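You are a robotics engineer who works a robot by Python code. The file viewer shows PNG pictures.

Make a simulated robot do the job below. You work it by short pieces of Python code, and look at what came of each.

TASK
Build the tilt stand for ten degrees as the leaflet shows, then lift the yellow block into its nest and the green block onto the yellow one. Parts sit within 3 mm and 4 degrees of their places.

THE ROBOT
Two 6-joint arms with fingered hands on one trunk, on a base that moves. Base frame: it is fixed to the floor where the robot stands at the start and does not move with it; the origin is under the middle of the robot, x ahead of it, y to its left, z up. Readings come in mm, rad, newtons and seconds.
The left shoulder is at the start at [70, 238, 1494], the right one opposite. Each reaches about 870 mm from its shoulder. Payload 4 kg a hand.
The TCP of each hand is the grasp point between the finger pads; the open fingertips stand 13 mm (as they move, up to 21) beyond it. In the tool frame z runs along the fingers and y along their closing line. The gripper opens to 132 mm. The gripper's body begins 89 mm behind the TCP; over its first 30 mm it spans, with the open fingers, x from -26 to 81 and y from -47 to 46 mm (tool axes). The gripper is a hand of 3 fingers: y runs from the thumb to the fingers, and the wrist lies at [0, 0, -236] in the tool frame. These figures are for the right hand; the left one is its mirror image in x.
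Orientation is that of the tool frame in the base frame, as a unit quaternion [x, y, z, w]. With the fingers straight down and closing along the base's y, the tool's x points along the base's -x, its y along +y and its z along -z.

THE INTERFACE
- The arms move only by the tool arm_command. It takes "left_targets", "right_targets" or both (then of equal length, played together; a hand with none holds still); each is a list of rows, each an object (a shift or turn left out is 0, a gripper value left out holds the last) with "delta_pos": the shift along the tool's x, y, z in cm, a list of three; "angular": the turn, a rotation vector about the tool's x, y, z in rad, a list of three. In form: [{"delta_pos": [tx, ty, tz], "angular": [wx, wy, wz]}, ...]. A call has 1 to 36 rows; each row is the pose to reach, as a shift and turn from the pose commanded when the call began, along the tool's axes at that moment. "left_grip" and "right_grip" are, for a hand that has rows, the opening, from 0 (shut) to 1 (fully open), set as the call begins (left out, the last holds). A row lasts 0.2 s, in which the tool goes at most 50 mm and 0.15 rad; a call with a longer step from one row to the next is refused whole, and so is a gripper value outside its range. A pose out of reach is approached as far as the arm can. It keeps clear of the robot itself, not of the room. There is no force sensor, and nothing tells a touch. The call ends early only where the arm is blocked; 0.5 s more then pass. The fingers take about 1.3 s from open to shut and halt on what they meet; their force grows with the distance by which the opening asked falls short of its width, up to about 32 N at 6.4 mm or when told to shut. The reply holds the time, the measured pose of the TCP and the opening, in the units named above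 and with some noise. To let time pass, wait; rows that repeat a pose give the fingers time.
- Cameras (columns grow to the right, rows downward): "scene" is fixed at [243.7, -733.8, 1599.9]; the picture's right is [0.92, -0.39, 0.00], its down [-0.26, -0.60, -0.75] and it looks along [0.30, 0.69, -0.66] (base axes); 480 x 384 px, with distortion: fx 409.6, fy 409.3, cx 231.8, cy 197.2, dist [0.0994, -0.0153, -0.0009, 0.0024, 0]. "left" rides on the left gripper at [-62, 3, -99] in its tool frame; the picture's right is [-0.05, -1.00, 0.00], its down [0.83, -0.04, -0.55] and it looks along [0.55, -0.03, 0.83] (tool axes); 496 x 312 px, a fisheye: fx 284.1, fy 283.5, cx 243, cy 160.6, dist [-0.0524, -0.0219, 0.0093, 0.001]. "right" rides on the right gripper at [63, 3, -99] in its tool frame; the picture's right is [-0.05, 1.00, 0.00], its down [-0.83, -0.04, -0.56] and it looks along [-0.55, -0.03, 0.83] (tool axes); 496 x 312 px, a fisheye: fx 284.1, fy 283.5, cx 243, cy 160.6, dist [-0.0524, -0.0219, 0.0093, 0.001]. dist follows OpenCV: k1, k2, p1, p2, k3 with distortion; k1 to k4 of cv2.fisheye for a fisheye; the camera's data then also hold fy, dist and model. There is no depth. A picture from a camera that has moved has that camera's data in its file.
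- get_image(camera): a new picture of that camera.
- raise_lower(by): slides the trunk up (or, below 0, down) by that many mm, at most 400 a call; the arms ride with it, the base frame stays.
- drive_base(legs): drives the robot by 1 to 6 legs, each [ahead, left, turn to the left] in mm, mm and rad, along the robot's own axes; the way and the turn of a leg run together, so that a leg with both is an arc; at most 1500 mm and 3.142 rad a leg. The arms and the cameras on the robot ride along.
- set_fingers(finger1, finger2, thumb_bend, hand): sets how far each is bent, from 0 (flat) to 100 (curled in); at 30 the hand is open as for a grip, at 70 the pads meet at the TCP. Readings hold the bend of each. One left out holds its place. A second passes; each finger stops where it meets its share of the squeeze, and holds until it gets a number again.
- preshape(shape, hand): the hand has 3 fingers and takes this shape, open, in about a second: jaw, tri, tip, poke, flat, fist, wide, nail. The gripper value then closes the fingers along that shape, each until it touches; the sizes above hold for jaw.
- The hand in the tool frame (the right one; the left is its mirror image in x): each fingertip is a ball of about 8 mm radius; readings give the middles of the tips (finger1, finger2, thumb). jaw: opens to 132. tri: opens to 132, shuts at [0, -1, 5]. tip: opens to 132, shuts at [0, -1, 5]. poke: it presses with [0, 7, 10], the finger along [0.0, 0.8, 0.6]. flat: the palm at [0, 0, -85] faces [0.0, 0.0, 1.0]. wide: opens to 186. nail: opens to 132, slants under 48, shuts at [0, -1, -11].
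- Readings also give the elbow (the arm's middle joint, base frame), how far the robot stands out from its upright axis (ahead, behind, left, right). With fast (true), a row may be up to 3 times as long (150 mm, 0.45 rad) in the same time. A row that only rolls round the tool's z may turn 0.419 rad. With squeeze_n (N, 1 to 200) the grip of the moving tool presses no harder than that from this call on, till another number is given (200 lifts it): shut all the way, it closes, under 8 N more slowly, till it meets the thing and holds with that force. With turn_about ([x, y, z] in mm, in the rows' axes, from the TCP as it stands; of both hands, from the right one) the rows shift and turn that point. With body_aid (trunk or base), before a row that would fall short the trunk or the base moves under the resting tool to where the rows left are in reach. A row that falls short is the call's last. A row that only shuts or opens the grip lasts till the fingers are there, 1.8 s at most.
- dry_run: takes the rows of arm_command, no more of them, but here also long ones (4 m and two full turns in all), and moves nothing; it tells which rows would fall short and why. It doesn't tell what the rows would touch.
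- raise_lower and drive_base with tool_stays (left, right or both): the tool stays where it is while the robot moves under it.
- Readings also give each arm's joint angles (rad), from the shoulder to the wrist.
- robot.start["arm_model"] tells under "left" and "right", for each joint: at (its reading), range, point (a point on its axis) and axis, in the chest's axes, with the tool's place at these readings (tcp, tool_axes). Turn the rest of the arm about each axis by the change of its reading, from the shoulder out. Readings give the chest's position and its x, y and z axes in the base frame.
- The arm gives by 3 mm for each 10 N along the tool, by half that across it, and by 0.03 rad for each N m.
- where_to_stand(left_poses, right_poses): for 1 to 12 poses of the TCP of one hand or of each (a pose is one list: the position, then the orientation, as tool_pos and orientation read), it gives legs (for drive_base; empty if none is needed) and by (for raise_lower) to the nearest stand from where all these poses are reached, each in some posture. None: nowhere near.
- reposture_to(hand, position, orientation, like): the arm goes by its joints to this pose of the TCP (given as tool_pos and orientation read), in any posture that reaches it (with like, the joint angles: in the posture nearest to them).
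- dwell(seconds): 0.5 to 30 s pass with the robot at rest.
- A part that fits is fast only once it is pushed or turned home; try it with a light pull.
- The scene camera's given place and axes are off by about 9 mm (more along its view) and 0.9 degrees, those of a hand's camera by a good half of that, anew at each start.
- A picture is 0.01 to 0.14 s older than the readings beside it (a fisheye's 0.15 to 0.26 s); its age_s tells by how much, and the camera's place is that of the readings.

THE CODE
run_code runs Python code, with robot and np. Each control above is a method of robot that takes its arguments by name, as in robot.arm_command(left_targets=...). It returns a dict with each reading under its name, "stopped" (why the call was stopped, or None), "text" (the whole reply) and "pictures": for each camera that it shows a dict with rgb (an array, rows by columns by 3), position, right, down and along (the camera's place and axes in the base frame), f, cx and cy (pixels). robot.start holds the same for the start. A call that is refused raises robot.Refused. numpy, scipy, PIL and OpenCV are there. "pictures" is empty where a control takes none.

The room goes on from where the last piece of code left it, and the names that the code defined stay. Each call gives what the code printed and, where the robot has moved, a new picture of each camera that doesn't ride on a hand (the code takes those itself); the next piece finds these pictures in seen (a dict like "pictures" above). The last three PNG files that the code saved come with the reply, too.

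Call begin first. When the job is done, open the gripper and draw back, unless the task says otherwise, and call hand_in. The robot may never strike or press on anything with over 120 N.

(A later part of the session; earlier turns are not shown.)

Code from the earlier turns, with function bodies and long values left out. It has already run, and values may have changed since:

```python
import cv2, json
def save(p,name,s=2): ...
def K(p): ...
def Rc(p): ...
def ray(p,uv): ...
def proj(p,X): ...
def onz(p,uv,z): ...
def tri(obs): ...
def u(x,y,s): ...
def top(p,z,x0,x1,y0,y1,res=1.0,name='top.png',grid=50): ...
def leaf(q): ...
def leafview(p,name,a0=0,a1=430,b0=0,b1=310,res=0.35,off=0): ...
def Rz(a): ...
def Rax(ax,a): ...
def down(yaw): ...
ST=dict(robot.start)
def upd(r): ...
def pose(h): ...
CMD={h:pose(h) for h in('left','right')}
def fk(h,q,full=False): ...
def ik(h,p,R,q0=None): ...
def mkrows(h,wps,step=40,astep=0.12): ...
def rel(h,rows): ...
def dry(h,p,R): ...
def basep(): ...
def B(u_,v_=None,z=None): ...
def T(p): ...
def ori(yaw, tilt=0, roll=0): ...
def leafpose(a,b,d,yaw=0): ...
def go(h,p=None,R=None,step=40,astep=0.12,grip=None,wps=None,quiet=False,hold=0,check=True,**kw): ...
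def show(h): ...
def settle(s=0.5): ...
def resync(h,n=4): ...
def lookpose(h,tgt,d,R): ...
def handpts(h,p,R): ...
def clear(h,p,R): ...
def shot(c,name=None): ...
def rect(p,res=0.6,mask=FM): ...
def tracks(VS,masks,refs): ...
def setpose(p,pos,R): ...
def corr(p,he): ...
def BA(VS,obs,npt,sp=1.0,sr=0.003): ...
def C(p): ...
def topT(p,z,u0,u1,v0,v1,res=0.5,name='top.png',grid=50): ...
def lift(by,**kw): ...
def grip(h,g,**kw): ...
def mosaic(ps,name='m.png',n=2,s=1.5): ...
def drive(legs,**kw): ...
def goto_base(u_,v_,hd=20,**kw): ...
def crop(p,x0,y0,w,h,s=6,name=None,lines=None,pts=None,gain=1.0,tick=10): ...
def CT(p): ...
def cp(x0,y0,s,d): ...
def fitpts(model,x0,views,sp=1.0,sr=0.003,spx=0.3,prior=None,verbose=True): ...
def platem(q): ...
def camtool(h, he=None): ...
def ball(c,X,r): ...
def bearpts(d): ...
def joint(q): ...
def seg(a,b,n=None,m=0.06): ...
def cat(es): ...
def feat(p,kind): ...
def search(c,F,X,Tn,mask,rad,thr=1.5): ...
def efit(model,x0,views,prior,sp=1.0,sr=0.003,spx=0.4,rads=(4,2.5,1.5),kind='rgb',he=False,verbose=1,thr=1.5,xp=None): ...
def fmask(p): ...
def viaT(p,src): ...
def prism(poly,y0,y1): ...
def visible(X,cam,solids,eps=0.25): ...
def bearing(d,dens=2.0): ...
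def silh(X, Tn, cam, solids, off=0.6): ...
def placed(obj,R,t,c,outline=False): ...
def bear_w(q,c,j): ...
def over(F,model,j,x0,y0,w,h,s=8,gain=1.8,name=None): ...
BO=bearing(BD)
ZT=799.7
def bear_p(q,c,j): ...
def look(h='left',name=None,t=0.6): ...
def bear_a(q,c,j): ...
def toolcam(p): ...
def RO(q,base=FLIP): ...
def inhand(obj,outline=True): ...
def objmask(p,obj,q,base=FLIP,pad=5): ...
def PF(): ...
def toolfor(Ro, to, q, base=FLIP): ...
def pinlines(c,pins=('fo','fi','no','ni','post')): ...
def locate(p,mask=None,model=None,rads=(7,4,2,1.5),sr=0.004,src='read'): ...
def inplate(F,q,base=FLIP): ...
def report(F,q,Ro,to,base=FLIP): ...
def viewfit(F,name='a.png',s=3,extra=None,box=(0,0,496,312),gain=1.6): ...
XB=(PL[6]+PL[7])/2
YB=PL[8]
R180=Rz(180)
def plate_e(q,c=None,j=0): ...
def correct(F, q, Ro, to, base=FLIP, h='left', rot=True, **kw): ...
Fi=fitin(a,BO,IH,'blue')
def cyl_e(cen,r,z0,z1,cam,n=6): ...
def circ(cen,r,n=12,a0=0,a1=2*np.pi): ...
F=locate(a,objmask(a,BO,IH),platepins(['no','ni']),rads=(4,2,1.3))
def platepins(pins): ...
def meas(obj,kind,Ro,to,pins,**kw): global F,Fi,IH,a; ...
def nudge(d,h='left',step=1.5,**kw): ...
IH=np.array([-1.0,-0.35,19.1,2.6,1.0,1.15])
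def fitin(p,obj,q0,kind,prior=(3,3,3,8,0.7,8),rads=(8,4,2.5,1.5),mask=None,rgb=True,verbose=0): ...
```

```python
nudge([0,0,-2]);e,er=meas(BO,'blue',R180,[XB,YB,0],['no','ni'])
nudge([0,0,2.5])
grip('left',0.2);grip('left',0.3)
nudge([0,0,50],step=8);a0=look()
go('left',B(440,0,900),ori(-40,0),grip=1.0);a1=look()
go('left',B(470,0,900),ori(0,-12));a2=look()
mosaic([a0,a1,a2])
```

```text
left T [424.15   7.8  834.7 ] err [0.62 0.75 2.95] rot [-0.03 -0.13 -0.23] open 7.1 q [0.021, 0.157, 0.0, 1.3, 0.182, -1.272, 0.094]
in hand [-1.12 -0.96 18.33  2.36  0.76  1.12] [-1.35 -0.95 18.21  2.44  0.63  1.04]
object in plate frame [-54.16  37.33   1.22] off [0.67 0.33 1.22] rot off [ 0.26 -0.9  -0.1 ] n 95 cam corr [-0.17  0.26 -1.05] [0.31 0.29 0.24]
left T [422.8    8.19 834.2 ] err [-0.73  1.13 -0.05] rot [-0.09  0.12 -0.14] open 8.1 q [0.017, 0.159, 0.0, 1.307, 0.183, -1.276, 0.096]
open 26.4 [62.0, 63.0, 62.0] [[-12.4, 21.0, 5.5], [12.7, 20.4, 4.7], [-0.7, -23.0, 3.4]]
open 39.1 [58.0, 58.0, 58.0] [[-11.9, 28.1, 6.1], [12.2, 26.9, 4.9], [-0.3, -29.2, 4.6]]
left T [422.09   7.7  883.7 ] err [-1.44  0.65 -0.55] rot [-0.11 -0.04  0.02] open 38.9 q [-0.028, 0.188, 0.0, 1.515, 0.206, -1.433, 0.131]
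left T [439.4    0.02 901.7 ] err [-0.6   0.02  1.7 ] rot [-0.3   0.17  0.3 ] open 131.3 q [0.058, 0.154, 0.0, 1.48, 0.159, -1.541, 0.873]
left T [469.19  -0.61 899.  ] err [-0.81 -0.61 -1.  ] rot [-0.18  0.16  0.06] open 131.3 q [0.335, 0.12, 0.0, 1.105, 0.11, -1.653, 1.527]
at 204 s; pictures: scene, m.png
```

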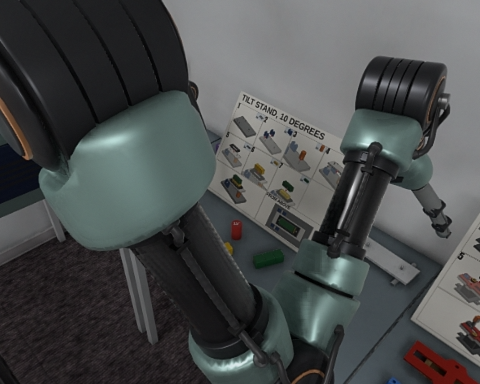

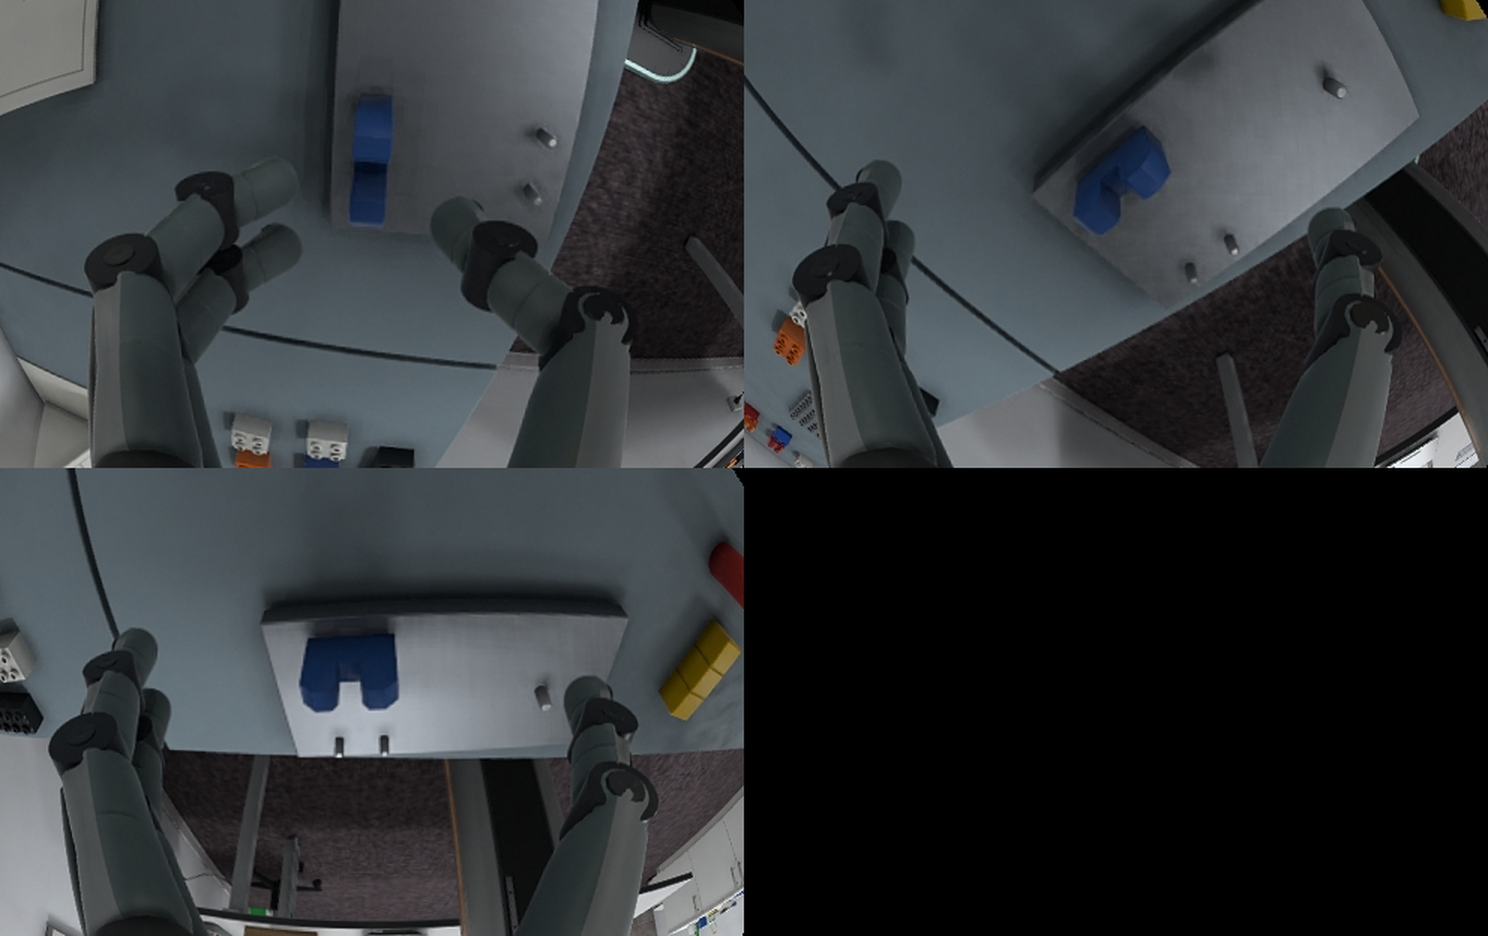

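```python
def wmask(p,c,items,pad=4):
    m=fmask(p)
    for X in items:
        hm=np.zeros_like(m);cv2.fillConvexPoly(hm,cv2.convexHull(proj(c,X).astype(np.int32)),255);m[cv2.dilate(hm,np.ones((2*pad+1,)*2,np.uint8))>0]=0
    return m
def W(X,Ro,to): Rp,tp=PF();return (X@Ro.T+to)@Rp.T+tp
def onplate(obj,base,outline=True):
    def m(q,c,j):
        Rp,tp=PF();return placed(obj,Rp@RO(q,base),Rp@q[:3]+tp,c,outline)
    return m
PLACED=[W(BO[0],R180,[XB,YB,0])]
def loccam(p,pins=()):
    F=locate(p,wmask(p,viaT(p,'read'),PLACED),platepins(pins),rads=(6,3,1.5));c=F['cams'][0];c['mask']=fmask(p);return c
cs=[loccam(p,['no','ni']) for p in(a0,a1,a2)]
G1=efit(onplate(BO,R180),[XB,YB,0,0,0,0],cs,[3,3,3,3,3,3],sp=0.15,sr=0.0005,kind='blue')
mosaic([over(G1,onplate(BO,R180),2,190,95,90,80),over(G1,onplate(BO,R180),1,205,75,90,80)],s=1)
```

```text
x [-55.1   36.65   0.02  -0.39   0.09   0.07] 
 sd [0.13 0.13 0.19 0.12 0.16 0.1 ] n 294 med px 0.16
at 204 s; pictures: m.png
```

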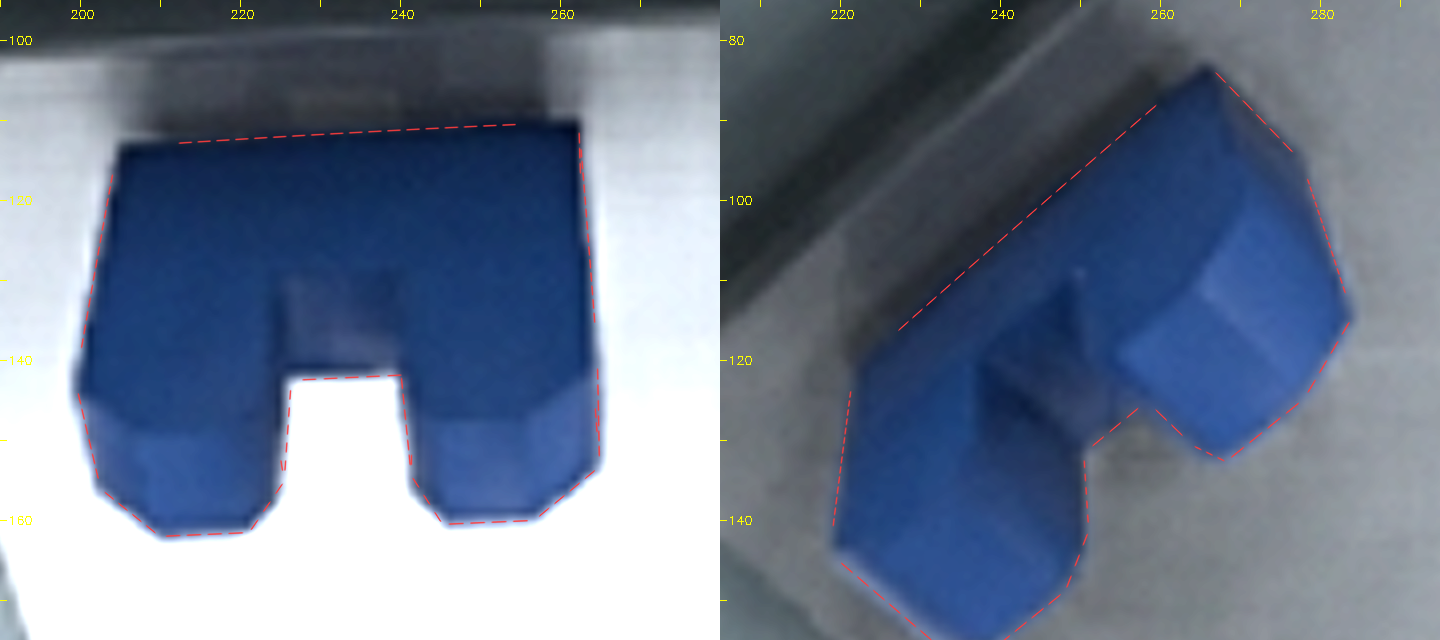

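```python
go('left',B(430,-45,1000),ori(-90,5))
lift(-70)
goto_base(0,-550,-5)
print(T(ST['left_tool_pos']),T(ST['right_tool_pos']))
for p,yw in[((445,-490,900),-90),((445,-490,818),-90),((387,-467,825),-90),((387,-467,900),-180),((565,-485,812),0),((565,-485,812),-180),((722,-535,825),-90)]:
    q0=list(ST['left_joint angles']);q0[6]=np.radians(yw+115)
    print(p,yw,ik('left',B(*p),ori(yw),q0))
```

```text
left T [ 431.44  -44.97 1000.2 ] err [1.44 0.03 0.2 ] rot [-0.01 -0.18  0.04] open 131.3 q [-0.024, 0.051, 0.0, 1.899, 0.051, -1.78, 0.028]
chest [   4.88 -291.55 1422.4 ]
base [   0.87 -551.67    0.  ] -4.927437038125079 chest [   4.13 -551.79 1421.5 ]
[ 492.44 -500.72  930.  ] [  316.32 -1017.66  1107.3 ]
(445, -490, 900) -90 (array([-0.12,  0.01,  0.  ,  1.9 ,  0.01, -1.78,  0.44]), 1.860854516838519e-13)
(445, -490, 818) -90 (array([-0.11,  0.01,  0.  ,  1.63,  0.01, -1.52,  0.44]), 2.3501349387927734e-13)
(387, -467, 825) -90 (array([-0.31, -0.  ,  0.  ,  1.83, -0.  , -1.52,  0.43]), 3.721853523940486e-13)
(387, -467, 900) -180 (array([-0.31, -0.  ,  0.  ,  2.07, -0.  , -1.76, -1.14]), 2.9686910446673463e-13)
(565, -485, 812) 0 (array([ 0.24,  0.12,  0.  ,  1.19,  0.12, -1.44,  1.96]), 1.6705934017239485e-13)
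(565, -485, 812) -180 (array([ 0.24,  0.12,  0.  ,  1.19,  0.12, -1.44, -1.18]), 2.8505455818566876e-13)
(722, -535, 825) -90 (array([ 0.9 ,  0.11,  0.  ,  0.19,  0.08, -0.98,  0.31]), 33.448802417262456)
at 214 s; pictures: scene
```

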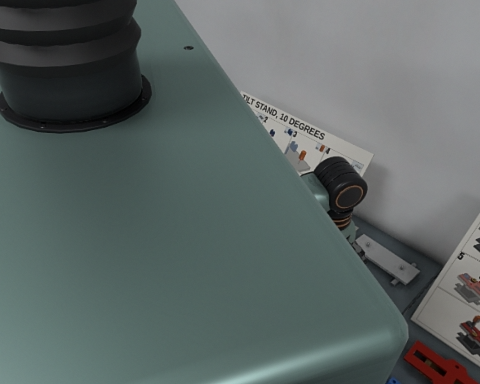

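```python
resync('left',3)
VV={}
for n,(p,o) in dict(a=((400,-480,915),ori(-180,0)),b=((530,-490,900),ori(-180,5)),c=((430,-490,900),ori(-90,0)),d=((450,-495,905),ori(0,0)),e=((560,-490,900),ori(-90,0))).items():
    try: go('left',B(*p),o);VV[n]=look()
    except RuntimeError as e: print(n,str(e)[:200])
mosaic(list(VV.values()))
```

```text
left T [ 401.7  -483.98  916.1 ] err [ 1.7  -3.98  1.1 ] rot [ 0.11 -0.02  0.15] open 131.3 q [-0.253, -0.042, 0.0, 2.07, -0.042, -1.817, -1.154]
left T [ 530.68 -491.55  899.9 ] err [ 0.68 -1.55 -0.1 ] rot [ 0.27 -0.05  0.18] open 131.3 q [0.061, 0.099, 0.0, 1.705, 0.061, -1.686, -1.126]
left T [ 429.36 -491.6   899.2 ] err [-0.64 -1.6  -0.8 ] rot [-0.16  0.03 -0.21] open 131.3 q [-0.164, -0.017, 0.0, 1.944, -0.017, -1.777, 0.426]
left T [ 450.3  -496.34  903.4 ] err [ 0.3  -1.34 -1.6 ] rot [0.02 0.11 0.15] open 131.3 q [-0.096, 0.002, 0.0, 1.894, 0.005, -1.798, 2.009]
left T [ 559.88 -491.75  899.3 ] err [-0.12 -1.75 -0.7 ] rot [-0.04  0.25 -0.05] open 131.3 q [0.204, 0.14, 0.0, 1.522, 0.14, -1.728, 0.428]
at 232 s; pictures: scene, m.png
```

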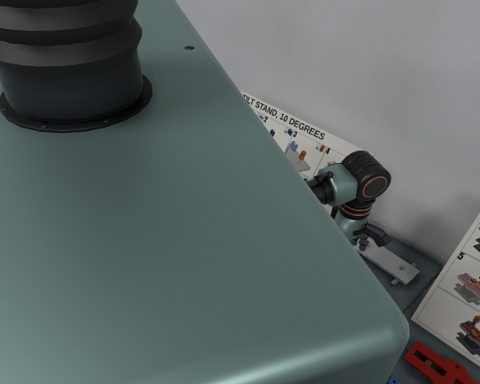

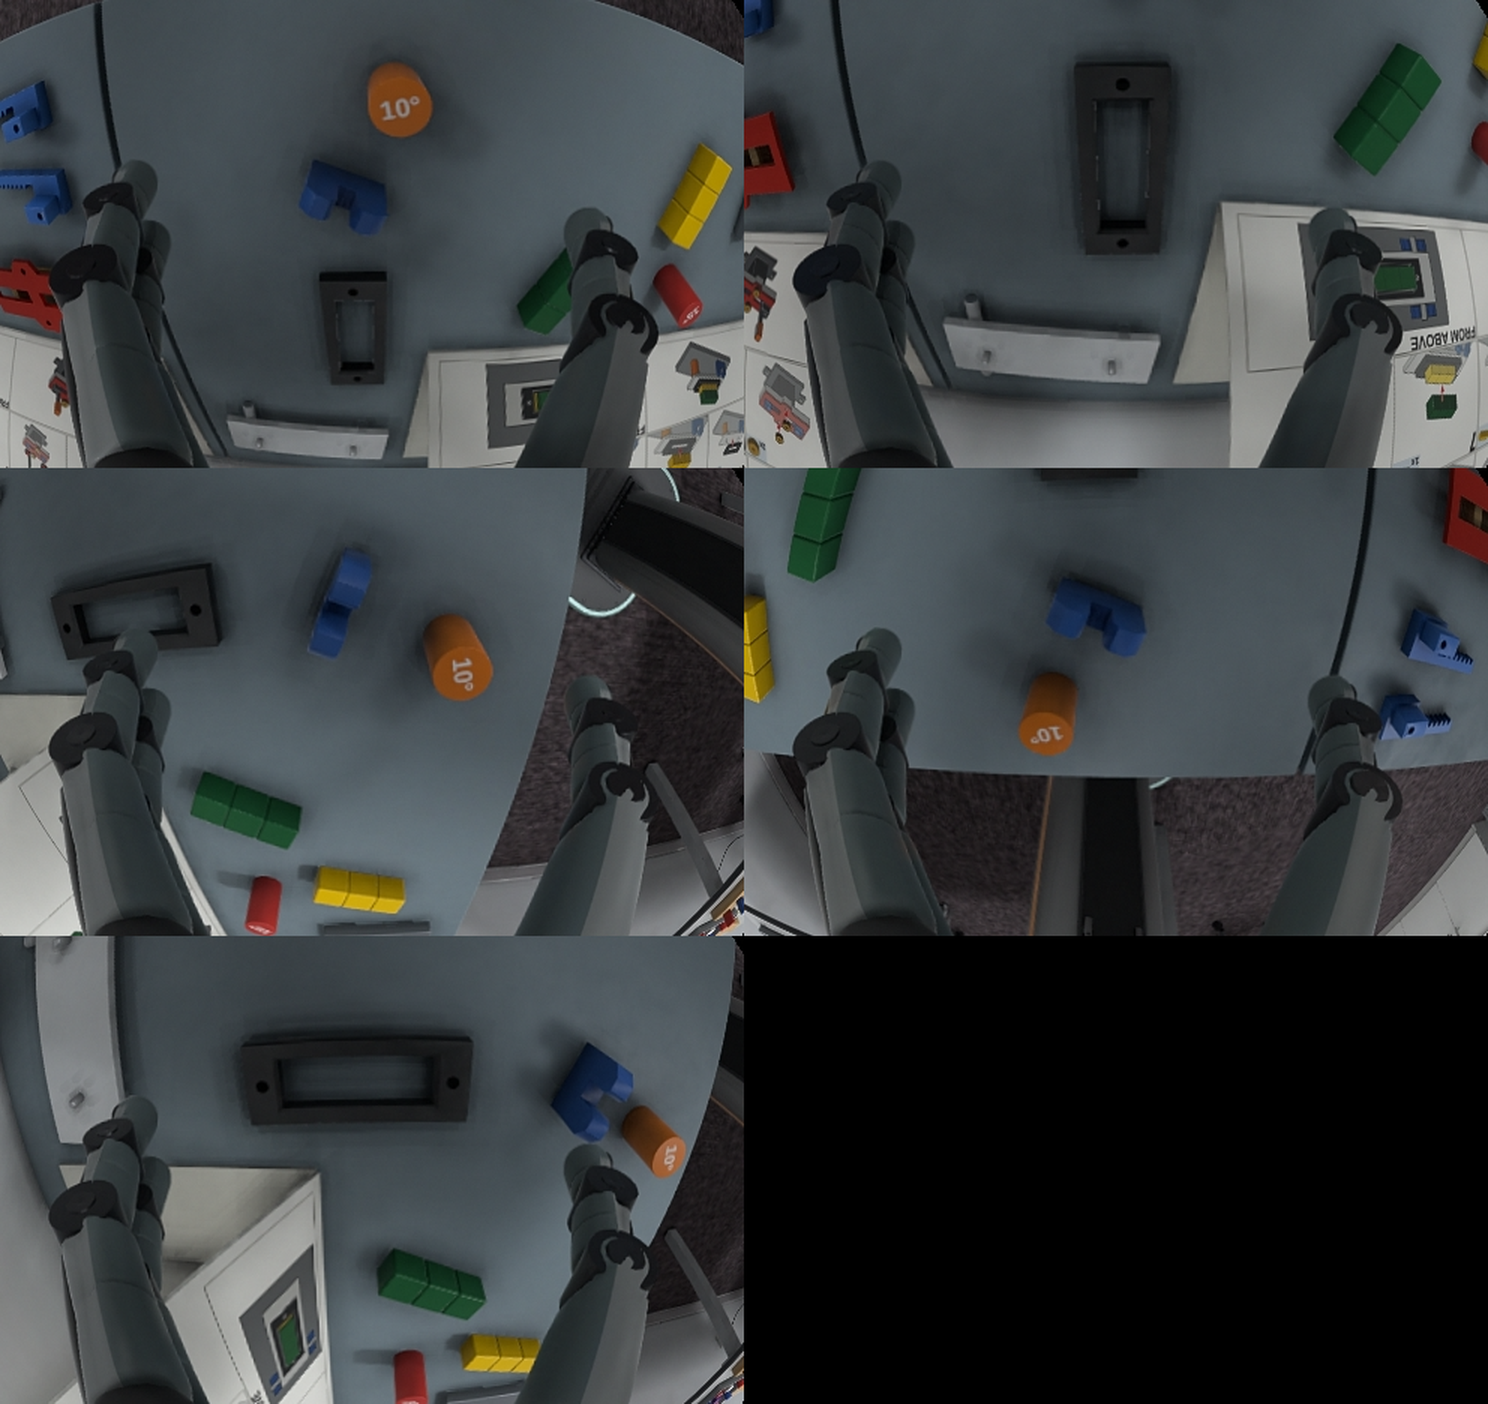

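```python
c=viaT(VV['a'],'read');print(onz(c,[(208,107),(257,122)],ZT),onz(c,[(267,71)],843))
e=onz(c,[(208,107),(257,122)],ZT);yw=np.degrees(np.arctan2(*(e[1]-e[0])[1::-1]));k0=np.r_[e.mean(0)+Rz(yw)@[0,-6.3,0],yw];print(k0)
cs=[viaT(VV[k],'read') for k in'acd']
F=efit(bear_p,k0,cs,[3,3,1,4],sp=0.7,sr=0.003,kind='blue',rads=(7,4,2,1.5),verbose=2);K2=F['x']
def post_m(q,c,j):
    cen=np.array(q[:3]);r,h=q[3:5];cam=c['position'];d=cam[:2]-cen[:2];a=np.arctan2(d[1],d[0]);b=np.arccos(min(r/np.linalg.norm(d),1))
    return cat([cyl_e(cen,r,cen[2]+2,cen[2]+h-2,cam,10),circ(cen+[0,0,h],r,24,a+b,a+2*np.pi-b),circ(cen,r,14,a-b,a+b)])
p0=onz(c,[(267,71)],843)[0]
G2=efit(post_m,[p0[0],p0[1],ZT,13,43],F['cams'],[5,5,0.5,2,5],sp=0.2,sr=0.001,kind='orange',rads=(7,4,2,1.5));OP=G2['x']
mosaic([over(G2,post_m,0,190,30,120,130,4),over(G2,post_m,1,220,45,120,130,4),over(G2,post_m,2,160,65,120,130,4)],n=3,s=1)
ct=camtool('left')
def onx(uv,x):
    d=ray(ct,uv);t=(x-ct['position'][0])/d[:,0];return ct['position']+d*t[:,None]
print('45mm',onx([(343,160),(426,212)],-10),onx([(364,163),(446,213)],-10))
print('26mm',onx([(325,160),(396,205)],-10),onx([(346,163),(416,205)],-10))
print('77mm',onx([(370,163),(423,208)],-10),onx([(391,166),(443,213)],-10))
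```

```text
[[ 431.61 -511.7   799.7 ]
 [ 443.96 -469.46  799.7 ]] [[ 385.19 -469.16  843.  ]]
[ 443.83 -492.35  799.7    73.71]
x [ 442.11 -491.65  799.26   70.68] 
 sd [0.5  0.51 0.43 0.16] n 305 med px 0.16
[[ 0.4  -0.69  0.21  0.2   0.18  0.07]
 [-0.49 -0.2  -0.73  0.14 -0.16 -0.05]
 [-0.14  0.11 -0.28  0.07  0.12  0.08]]
x [ 385.52 -468.12  799.55   13.8    38.86] 
 sd [0.19 0.19 0.36 0.04 0.26] n 174 med px 0.09
45mm [[-10.   -38.27 -17.06]
 [-10.   -62.92 -47.14]] [[-10.   -47.06 -18.5 ]
 [-10.   -73.07 -48.53]]
26mm [[-10.   -30.64 -17.62]
 [-10.   -51.   -42.9 ]] [[-10.   -38.93 -19.04]
 [-10.   -60.03 -43.33]]
77mm [[-10.   -49.91 -18.32]
 [-10.   -62.58 -45.05]] [[-10.   -59.58 -19.82]
 [-10.   -71.41 -48.37]]
at 232 s; pictures: m.png
```

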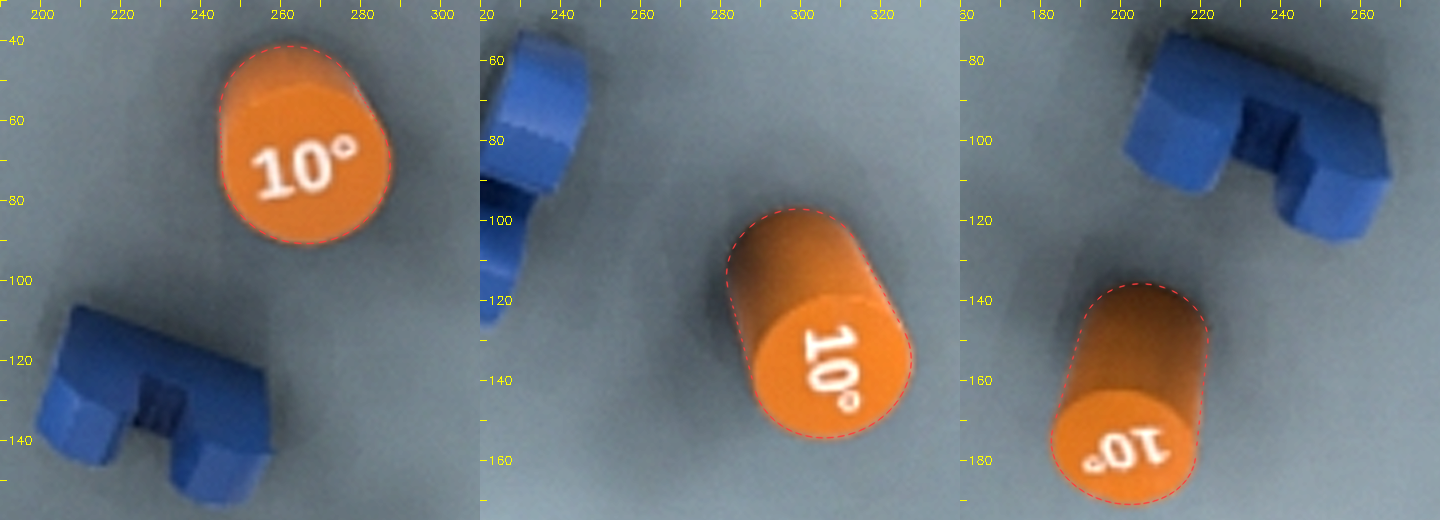

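```python
yw=K2[3]-180
go('left',B(K2[0],K2[1],885),ori(yw),grip=0.21,squeeze_n=5);settle(1.0);a=look()
go('left',B(K2[0],K2[1],858),step=10);b=look()
F=efit(bear_p,K2,[viaT(a,'cmd'),viaT(b,'cmd')],[3,3,2,2],sp=0.5,sr=0.002,kind='blue',rads=(8,4,2,1.5),verbose=2)
mosaic([over(F,bear_p,0,150,50,250,150,3),over(F,bear_p,1,150,50,250,150,3)],s=1)
```

```text
left T [ 442.52 -492.56  885.8 ] err [ 0.41 -0.91  0.8 ] rot [ 0.1  -0.21  0.29] open 77.5 q [-0.134, 0.002, 0.0, 1.871, 0.0, -1.731, 0.101]
left T [ 442.39 -493.79  858.5 ] err [ 0.28 -2.14  0.5 ] rot [ 0.1  -0.21  0.29] open 29.3 q [-0.134, -0.002, 0.0, 1.785, -0.002, -1.646, 0.101]
x [ 441.3  -490.5   800.47   69.91] 
 sd [0.4  0.43 0.43 0.11] n 240 med px 0.14
[[ 0.26  0.31 -0.1  -0.05  0.11  0.06]
 [-0.29 -0.37  0.15  0.04  0.08  0.07]]
at 237 s; pictures: scene, m.png
```

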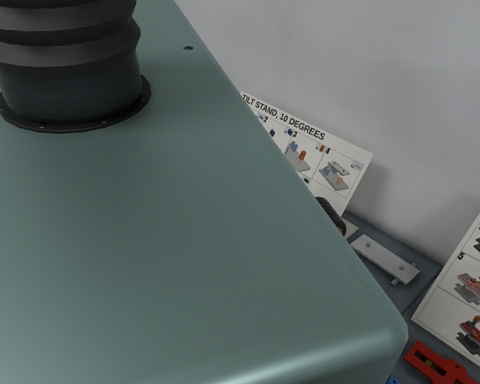

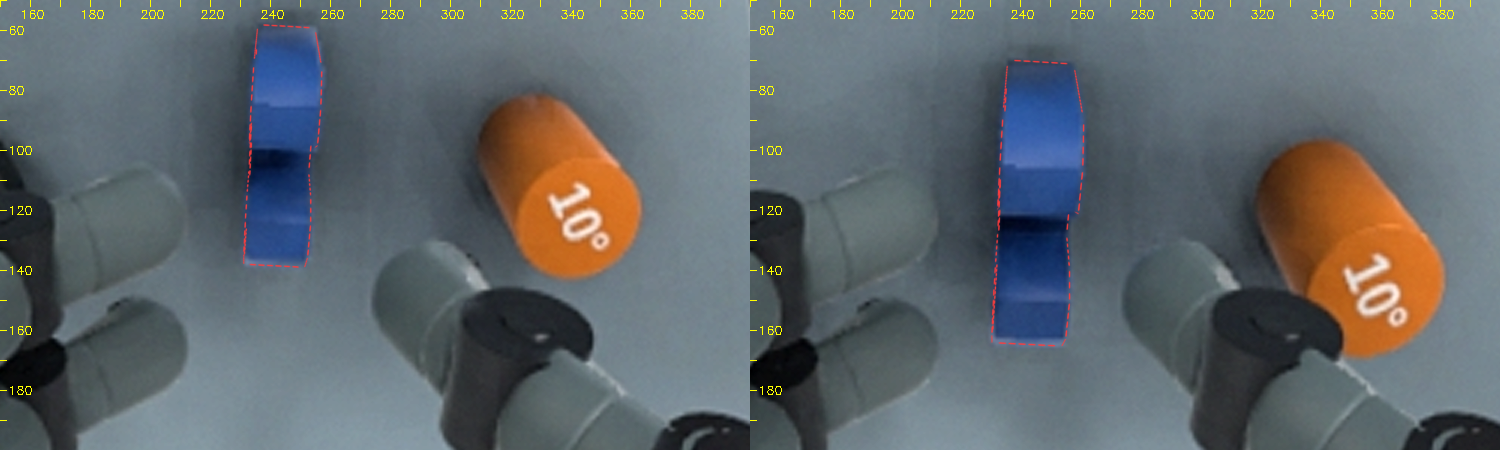

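```python
K2=F['x'].copy();yw=K2[3]-180
go('left',B(K2[0],K2[1],K2[2]+34),ori(yw),step=6);a=look()
F=efit(bear_p,K2,[viaT(a,'cmd')],[3,3,3,2],sp=1e-5,sr=1e-8,kind='blue',rads=(9,5,2.5,1.5));K2=F['x'].copy()
go('left',B(K2[0],K2[1],K2[2]+17.5),ori(K2[3]-180),step=4);a=look()
F=efit(bear_p,K2,[viaT(a,'cmd')],[3,3,3,2],sp=1e-5,sr=1e-8,kind='blue',rads=(9,5,2.5,1.5))
grip('left',0,squeeze_n=5);settle(1);grip('left',0,squeeze_n=12);b=look(t=1)
IH=fitin(b,BO,[0,0,17.5,0,0,1],'blue')['x']
go('left',CMD['left'][0]+[0,0,60],step=6);c=look();Fi=fitin(c,BO,IH,'blue');IH=Fi['x']
mosaic([crop(a,150,70,250,160,3,gain=1.6),over(Fi,inhand(BO,False),0,150,70,250,160,3)],s=1)
```

```text
left T [ 442.03 -492.16  835.3 ] err [ 0.73 -1.66  0.83] rot [ 0.1  -0.21 -0.07] open 29.3 q [-0.131, 0.0, 0.0, 1.71, -0.002, -1.576, 0.084]
x [ 441.2  -489.4   798.97   70.47] 
 sd [0.05 0.13 0.24 0.11] n 94 med px 0.11
left T [ 442.06 -489.73  816.8 ] err [ 0.86 -0.33  0.33] rot [ 0.26 -0.01  0.02] open 29.3 q [-0.131, 0.005, 0.0, 1.648, 0.002, -1.517, 0.094]
x [ 442.05 -491.04  800.53   70.52] 
 sd [0.05 0.11 0.16 0.1 ] n 96 med px 0.16
open 11.3 [67.0, 67.0, 67.0] [[-11.9, 13.0, 5.5], [12.5, 13.4, 4.7], [0.6, -12.8, 4.3]]
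open 9.1 [67.0, 67.0, 67.0] [[-11.5, 12.5, 5.6], [11.9, 12.2, 4.7], [0.6, -12.8, 4.3]]
in hand [-1.24 -0.29 15.73  1.08  0.22 -0.17] [-1.27 -0.33 15.78  1.39 -0.26  0.39]
left T [ 440.65 -491.56  878.8 ] err [-0.55 -2.16  2.33] rot [ 0.26 -0.01  0.02] open 9.1 q [-0.138, 0.002, 0.0, 1.847, -0.002, -1.707, 0.093]
in hand [-1.21 -0.23 16.33  1.07 -0.68  0.02] [-1.14 -0.17 16.11  1.06 -0.41 -0.07]
at 248 s; pictures: scene, m.png
```

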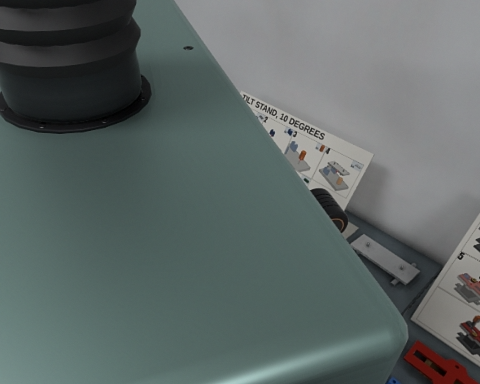

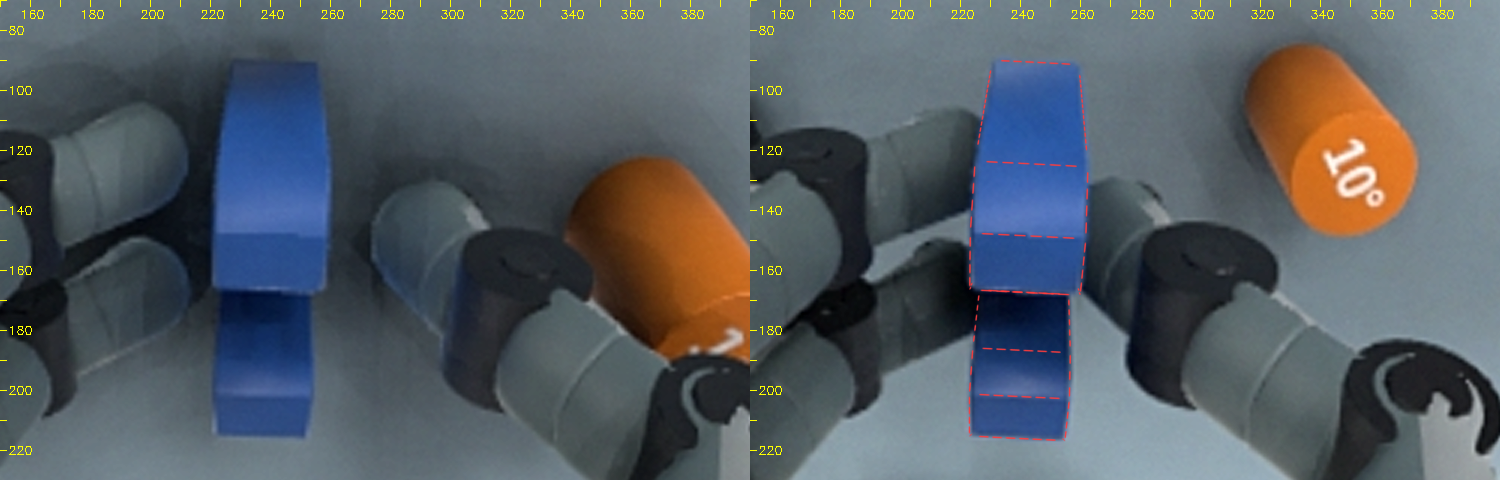

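```python
go('left',CMD['left'][0]+[0,0,45],step=10)
goto_base(0,-288,20);resync('left',2)
a=look();Fi=fitin(a,BO,IH,'blue');IH=Fi['x']
p,R=toolfor(R180,[XB-32,-YB,30],IH);print(T(p),T(CMD['left'][0]))
go('left',wps=[(p+[0,0,50],R),(p,R)],step=12);a=look()
def meas(obj,kind,Ro,to,pins,**kw):
    global IH,Fi,F,a
    a=look();Fi=fitin(a,obj,IH,kind,**kw);IH=Fi['x'];m=objmask(a,obj,IH)&wmask(a,viaT(a,'read'),PLACED,6)
    F=locate(a,m,platepins(pins),rads=(7,3,1.5));return report(F,IH,Ro,to)
meas(BO,'blue',R180,[XB-32,-YB,30],['no','ni']);viewfit(F);
```

```text
left T [ 442.16 -492.1   923.6 ] err [ 0.95 -2.71  2.13] rot [ 0.26 -0.01  0.02] open 9.1 q [-0.12, 0.003, 0.0, 1.974, 0.0, -1.852, 0.094]
base [   1.83 -290.87    0.  ] 20.05352282957881 chest [   2.4  -288.41 1421.5 ]
in hand [-1.22 -0.33 16.71  1.29 -1.14 -0.14] [-1.28 -0.05 15.99  0.96 -0.54  0.02]
[344.91  30.47 860.95] [373.91 -48.94 921.2 ]
left T [345.25  29.92 860.8 ] err [ 0.34 -0.55 -0.15] rot [-0.16  0.11  0.  ] open 9.1 q [-0.248, 0.307, 0.0, 1.857, 0.288, -1.581, 0.195]
in hand [-1.22 -0.25 16.25  1.24 -0.49 -0.06] [-1.11 -0.01 16.2   0.93 -0.46  0.01]
object in plate frame [-87.3  -37.43  29.84] off [-0.47 -0.43 -0.16] rot off [ 0.02 -0.18 -0.23] n 67 cam corr [0.83 0.86 0.56] [ 0.02 -0.17  0.17]
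at 260 s; pictures: scene, a.png
```

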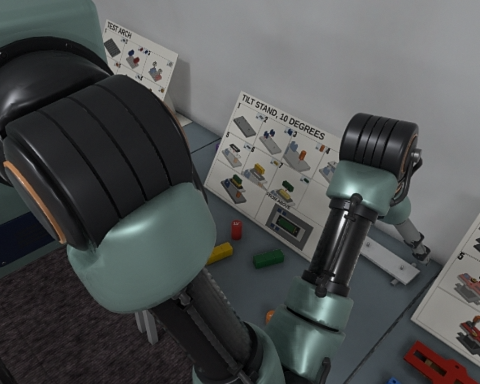

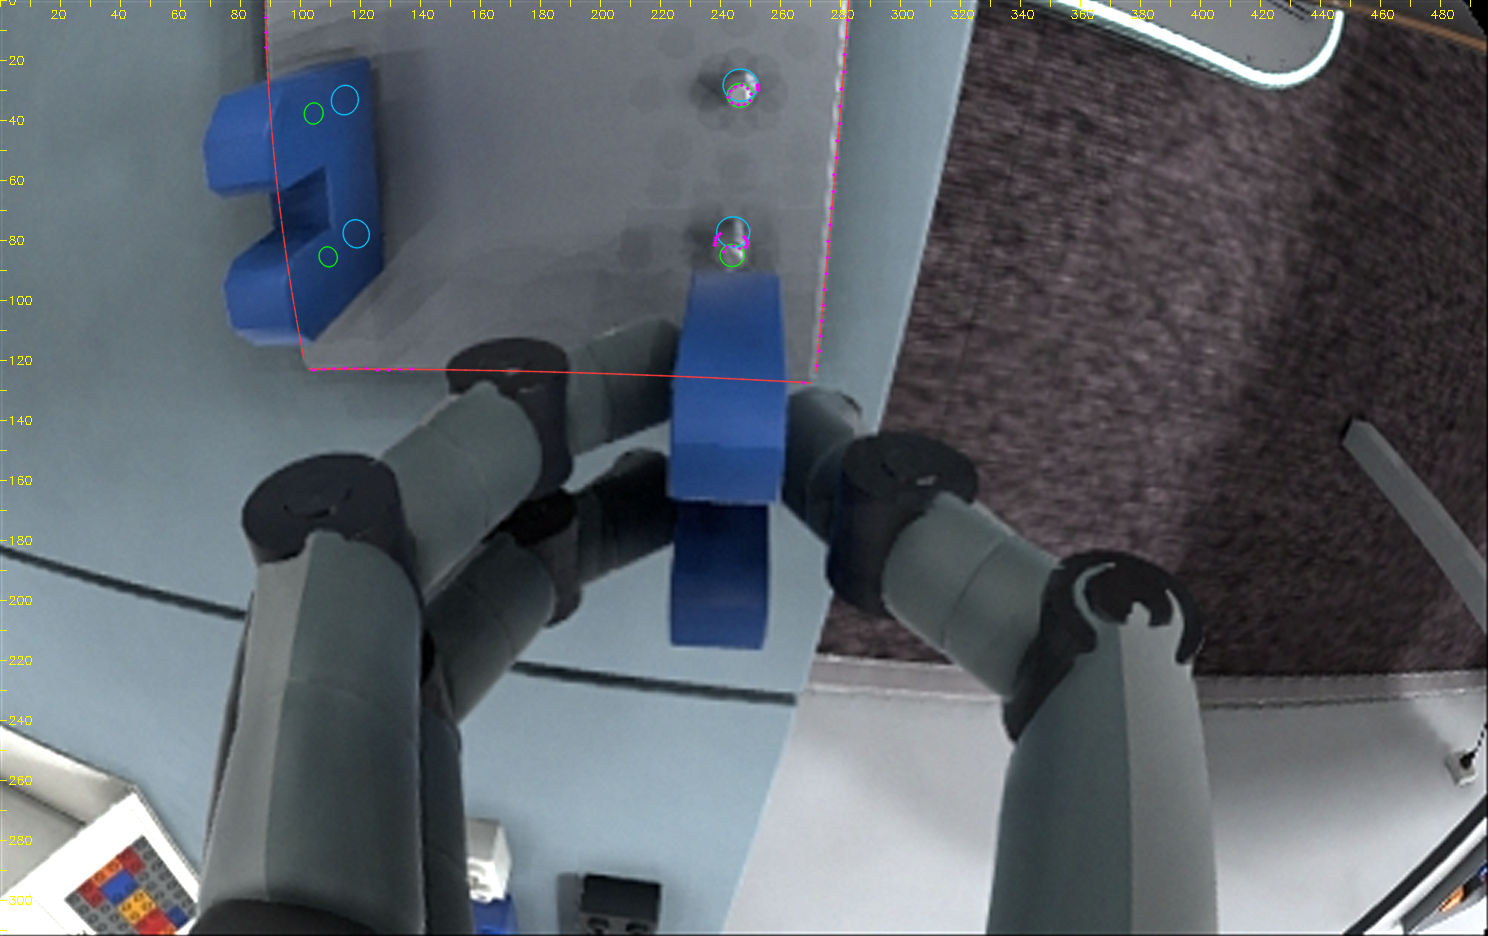

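```python
LM=[(BO,RO(G1['x'],R180),G1['x'][:3].copy())]
def scene_m(pins=(),lm=None):
    base=platepins(pins);lm=LM if lm is None else lm
    def m(q,c,j):
        Rp,tp=Rz(q[3]),np.array(q[:3]);X,Tn=base(q,c,j);Xs=[X];Ts=[Tn];vs=[lambda:np.ones(len(X),bool)]
        for obj,Ro,to in lm:
            x,t,v=placed(obj,Rp@Ro,Rp@to+tp,c,True);Xs.append(x);Ts.append(t);vs.append(v)
        XX=np.vstack(Xs)
        def vis():
            ok=np.concatenate([v() for v in vs])
            for obj,Ro,to in lm:
                R=Rp@Ro;t=Rp@to+tp;ok&=visible((XX-t)@R,R.T@(c['position']-t),obj[2])
            return ok
        return XX,np.vstack(Ts),vis
    return m
def meas(obj,kind,Ro,to,pins=(),pic=None,**kw):
    global IH,Fi,F,a
    a=pic or look();Fi=fitin(a,obj,IH,kind,**kw);IH=Fi['x']
    F=locate(a,objmask(a,obj,IH),scene_m(pins),rads=(7,3,1.5));return report(F,IH,Ro,to)
meas(BO,'blue',R180,[XB-32,-YB,30],['ni'],pic=a)
correct(F,IH,R180,[XB,-YB,19],step=5);e,er=meas(BO,'blue',R180,[XB,-YB,19])
correct(F,IH,R180,[XB-.2,-YB,16.5],step=2,rot=False);e,er=meas(BO,'blue',R180,[XB,-YB,16.5]);viewfit(F);
```

```text
in hand [-1.21 -0.25 16.24  1.24 -0.45 -0.06] [-1.11 -0.01 16.2   0.93 -0.46  0.01]
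object in plate frame [-87.4  -37.64  28.92] off [-0.58 -0.64 -1.08] rot off [-0.2   0.08  0.07] n 148 cam corr [ 0.28 -0.23  1.32] [-0.26  0.16  0.05]
left T [349.65  -2.75 851.  ] err [ 0.48 -0.94 -0.03] rot [-0.11  0.32  0.07] open 9.1 q [-0.229, 0.176, 0.0, 1.836, 0.162, -1.587, 0.155]
in hand [-1.13 -0.22 16.34  1.23 -0.43  0.01] [-0.98 -0.06 16.23  1.   -0.33  0.01]
object in plate frame [-55.55 -36.97  19.44] off [-0.73  0.03  0.44] rot off [ 0.36 -0.14 -0.02] n 100 cam corr [2.02 1.5  1.55] [ 0.12 -0.39 -0.23]
left T [350.08  -1.85 849.1 ] err [0.78 0.52 1.01] rot [-0.11  0.32  0.07] open 9.1 q [-0.227, 0.169, 0.0, 1.827, 0.155, -1.58, 0.154]
in hand [-1.05 -0.21 16.26  1.2  -0.2  -0.02] [-1.16 -0.04 16.13  0.98 -0.45 -0.01]
object in plate frame [-53.67 -36.8   16.82] off [1.16 0.2  0.32] rot off [ 0.32 -0.38  0.01] n 103 cam corr [ 2.24 -0.45  0.8 ] [ 0.24 -0.33 -0.2 ]
at 263 s; pictures: scene, a.png
```

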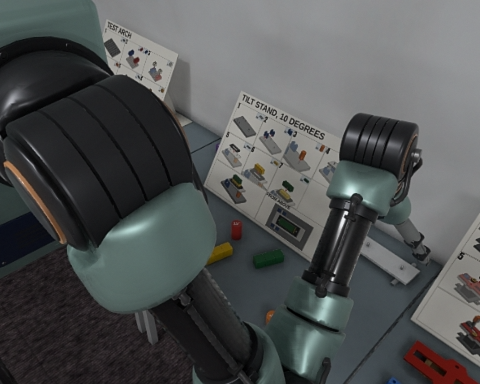

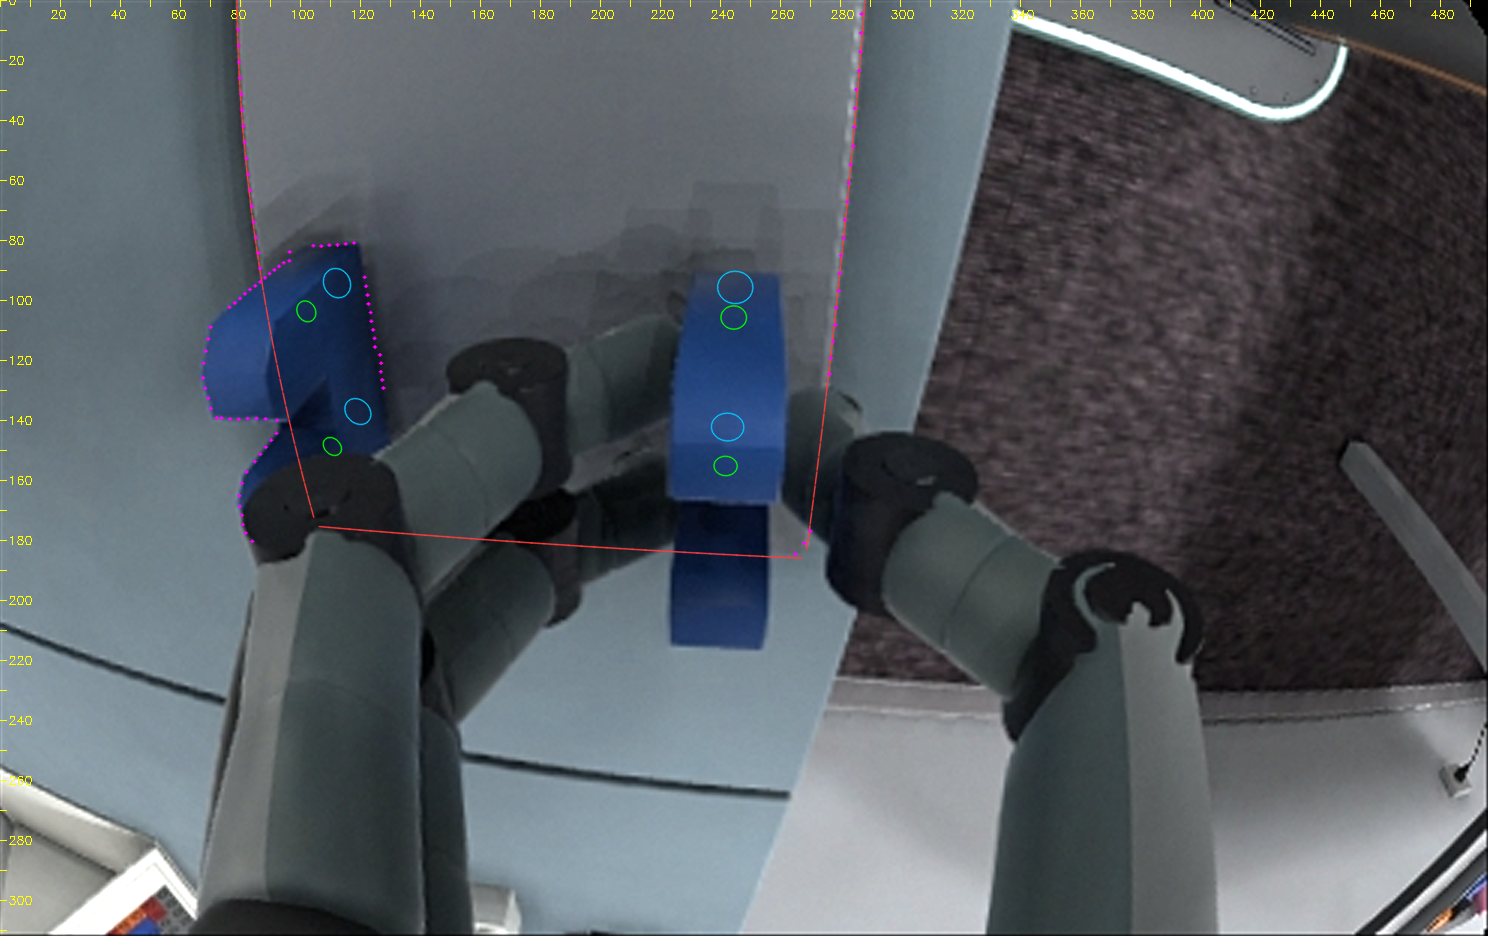

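```python
nudge([-0.6,0,-1.5]);e,er=meas(BO,'blue',R180,[XB,-YB,15])
if np.hypot(e[0]-0.4,e[1])<1.0:
    nudge([0,0,-5.5]);e,er=meas(BO,'blue',R180,[XB,-YB,9.5])
```

```text
left T [348.53  -2.03 847.2 ] err [-0.71 -0.26  0.61] rot [-0.2   0.25  0.07] open 9.1 q [-0.227, 0.171, 0.0, 1.82, 0.157, -1.573, 0.152]
in hand [-1.06 -0.2  16.29  1.19 -0.29 -0.  ] [-1.06 -0.09 16.16  1.04 -0.36 -0.06]
object in plate frame [-54.51 -37.2   14.36] off [ 0.32 -0.2  -0.64] rot off [ 0.17 -0.15  0.1 ] n 109 cam corr [ 0.5  -0.43  1.56] [ 0.09 -0.24 -0.19]
left T [350.   -1.5 840.4] err [ 0.76  0.27 -0.69] rot [-0.04  0.23  0.07] open 9.1 q [-0.223, 0.164, 0.0, 1.803, 0.15, -1.559, 0.148]
in hand [-0.9  -0.29 16.08  1.24  0.16 -0.19] [-0.77 -0.06 16.01  0.93  0.65 -0.11]
object in plate frame [-54.45 -36.57   9.93] off [0.38 0.43 0.43] rot off [0.32 0.83 0.17] n 115 cam corr [ 1.77  0.22 -0.53] [ 0.13 -0.27 -0.22]
at 267 s; pictures: scene
```

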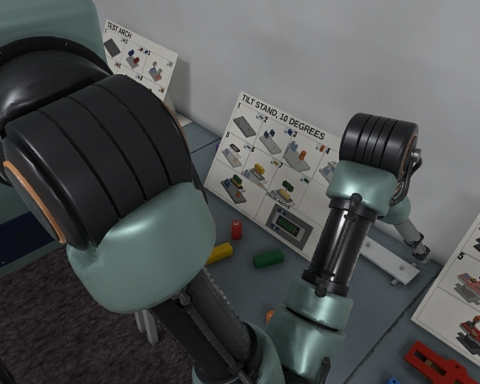

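```python
nudge([0,0,-5]);e,er=meas(BO,'blue',R180,[XB,-YB,4.5])
if e[2]<2 and IH[2]>15:
    nudge([0,0,-4]);e,er=meas(BO,'blue',R180,[XB,-YB,0.5])
    nudge([0,0,-2.5]);e,er=meas(BO,'blue',R180,[XB,-YB,0])
mosaic([over(Fi,inhand(BO,False),0,190,80,110,150,6),viewfit(F,None,6,box=(40,70,110,150))],s=1)
```

```text
left T [349.34  -2.43 838.9 ] err [ 0.1  -0.66  2.81] rot [-0.04  0.23  0.07] open 9.1 q [-0.222, 0.161, 0.0, 1.787, 0.147, -1.546, 0.145]
in hand [-0.57 -0.33 15.92  1.28  0.81 -0.11] [-0.73 -0.05 15.83  0.9   0.73 -0.08]
object in plate frame [-54.86 -36.18   5.77] off [-0.03  0.82  1.27] rot off [-0.05  1.15 -0.1 ] n 113 cam corr [-0.07 -0.67  2.25] [ 0.02 -0.05  0.22]
left T [349.7   -2.03 833.4 ] err [ 0.46 -0.26  1.31] rot [-0.2   0.25  0.07] open 9.2 q [-0.22, 0.159, 0.0, 1.772, 0.145, -1.534, 0.143]
in hand [-0.51 -0.3  15.83  1.09  0.92 -0.05] [-0.77 -0.07 15.73  0.81  0.32  0.04]
object in plate frame [-54.79 -36.25   1.8 ] off [0.04 0.75 1.3 ] rot off [-0.09  0.65 -0.09] n 110 cam corr [ 0.02 -0.28  0.86] [-0.05  0.1   0.17]
left T [349.52  -1.64 831.5 ] err [0.28 0.13 1.91] rot [-0.06  0.07  0.13] open 9.6 q [-0.22, 0.159, 0.0, 1.766, 0.147, -1.525, 0.141]
in hand [-0.71 -0.31 15.23  0.86  0.63 -0.  ] [-0.95 -0.06 15.42  0.51 -0.57  0.11]
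object in plate frame [-54.74 -36.23   0.66] off [0.08 0.77 0.66] rot off [ 0.34 -0.06 -0.16] n 113 cam corr [-0.13 -0.47  0.39] [-0.11  0.12  0.25]
at 272 s; pictures: scene, m.png
```

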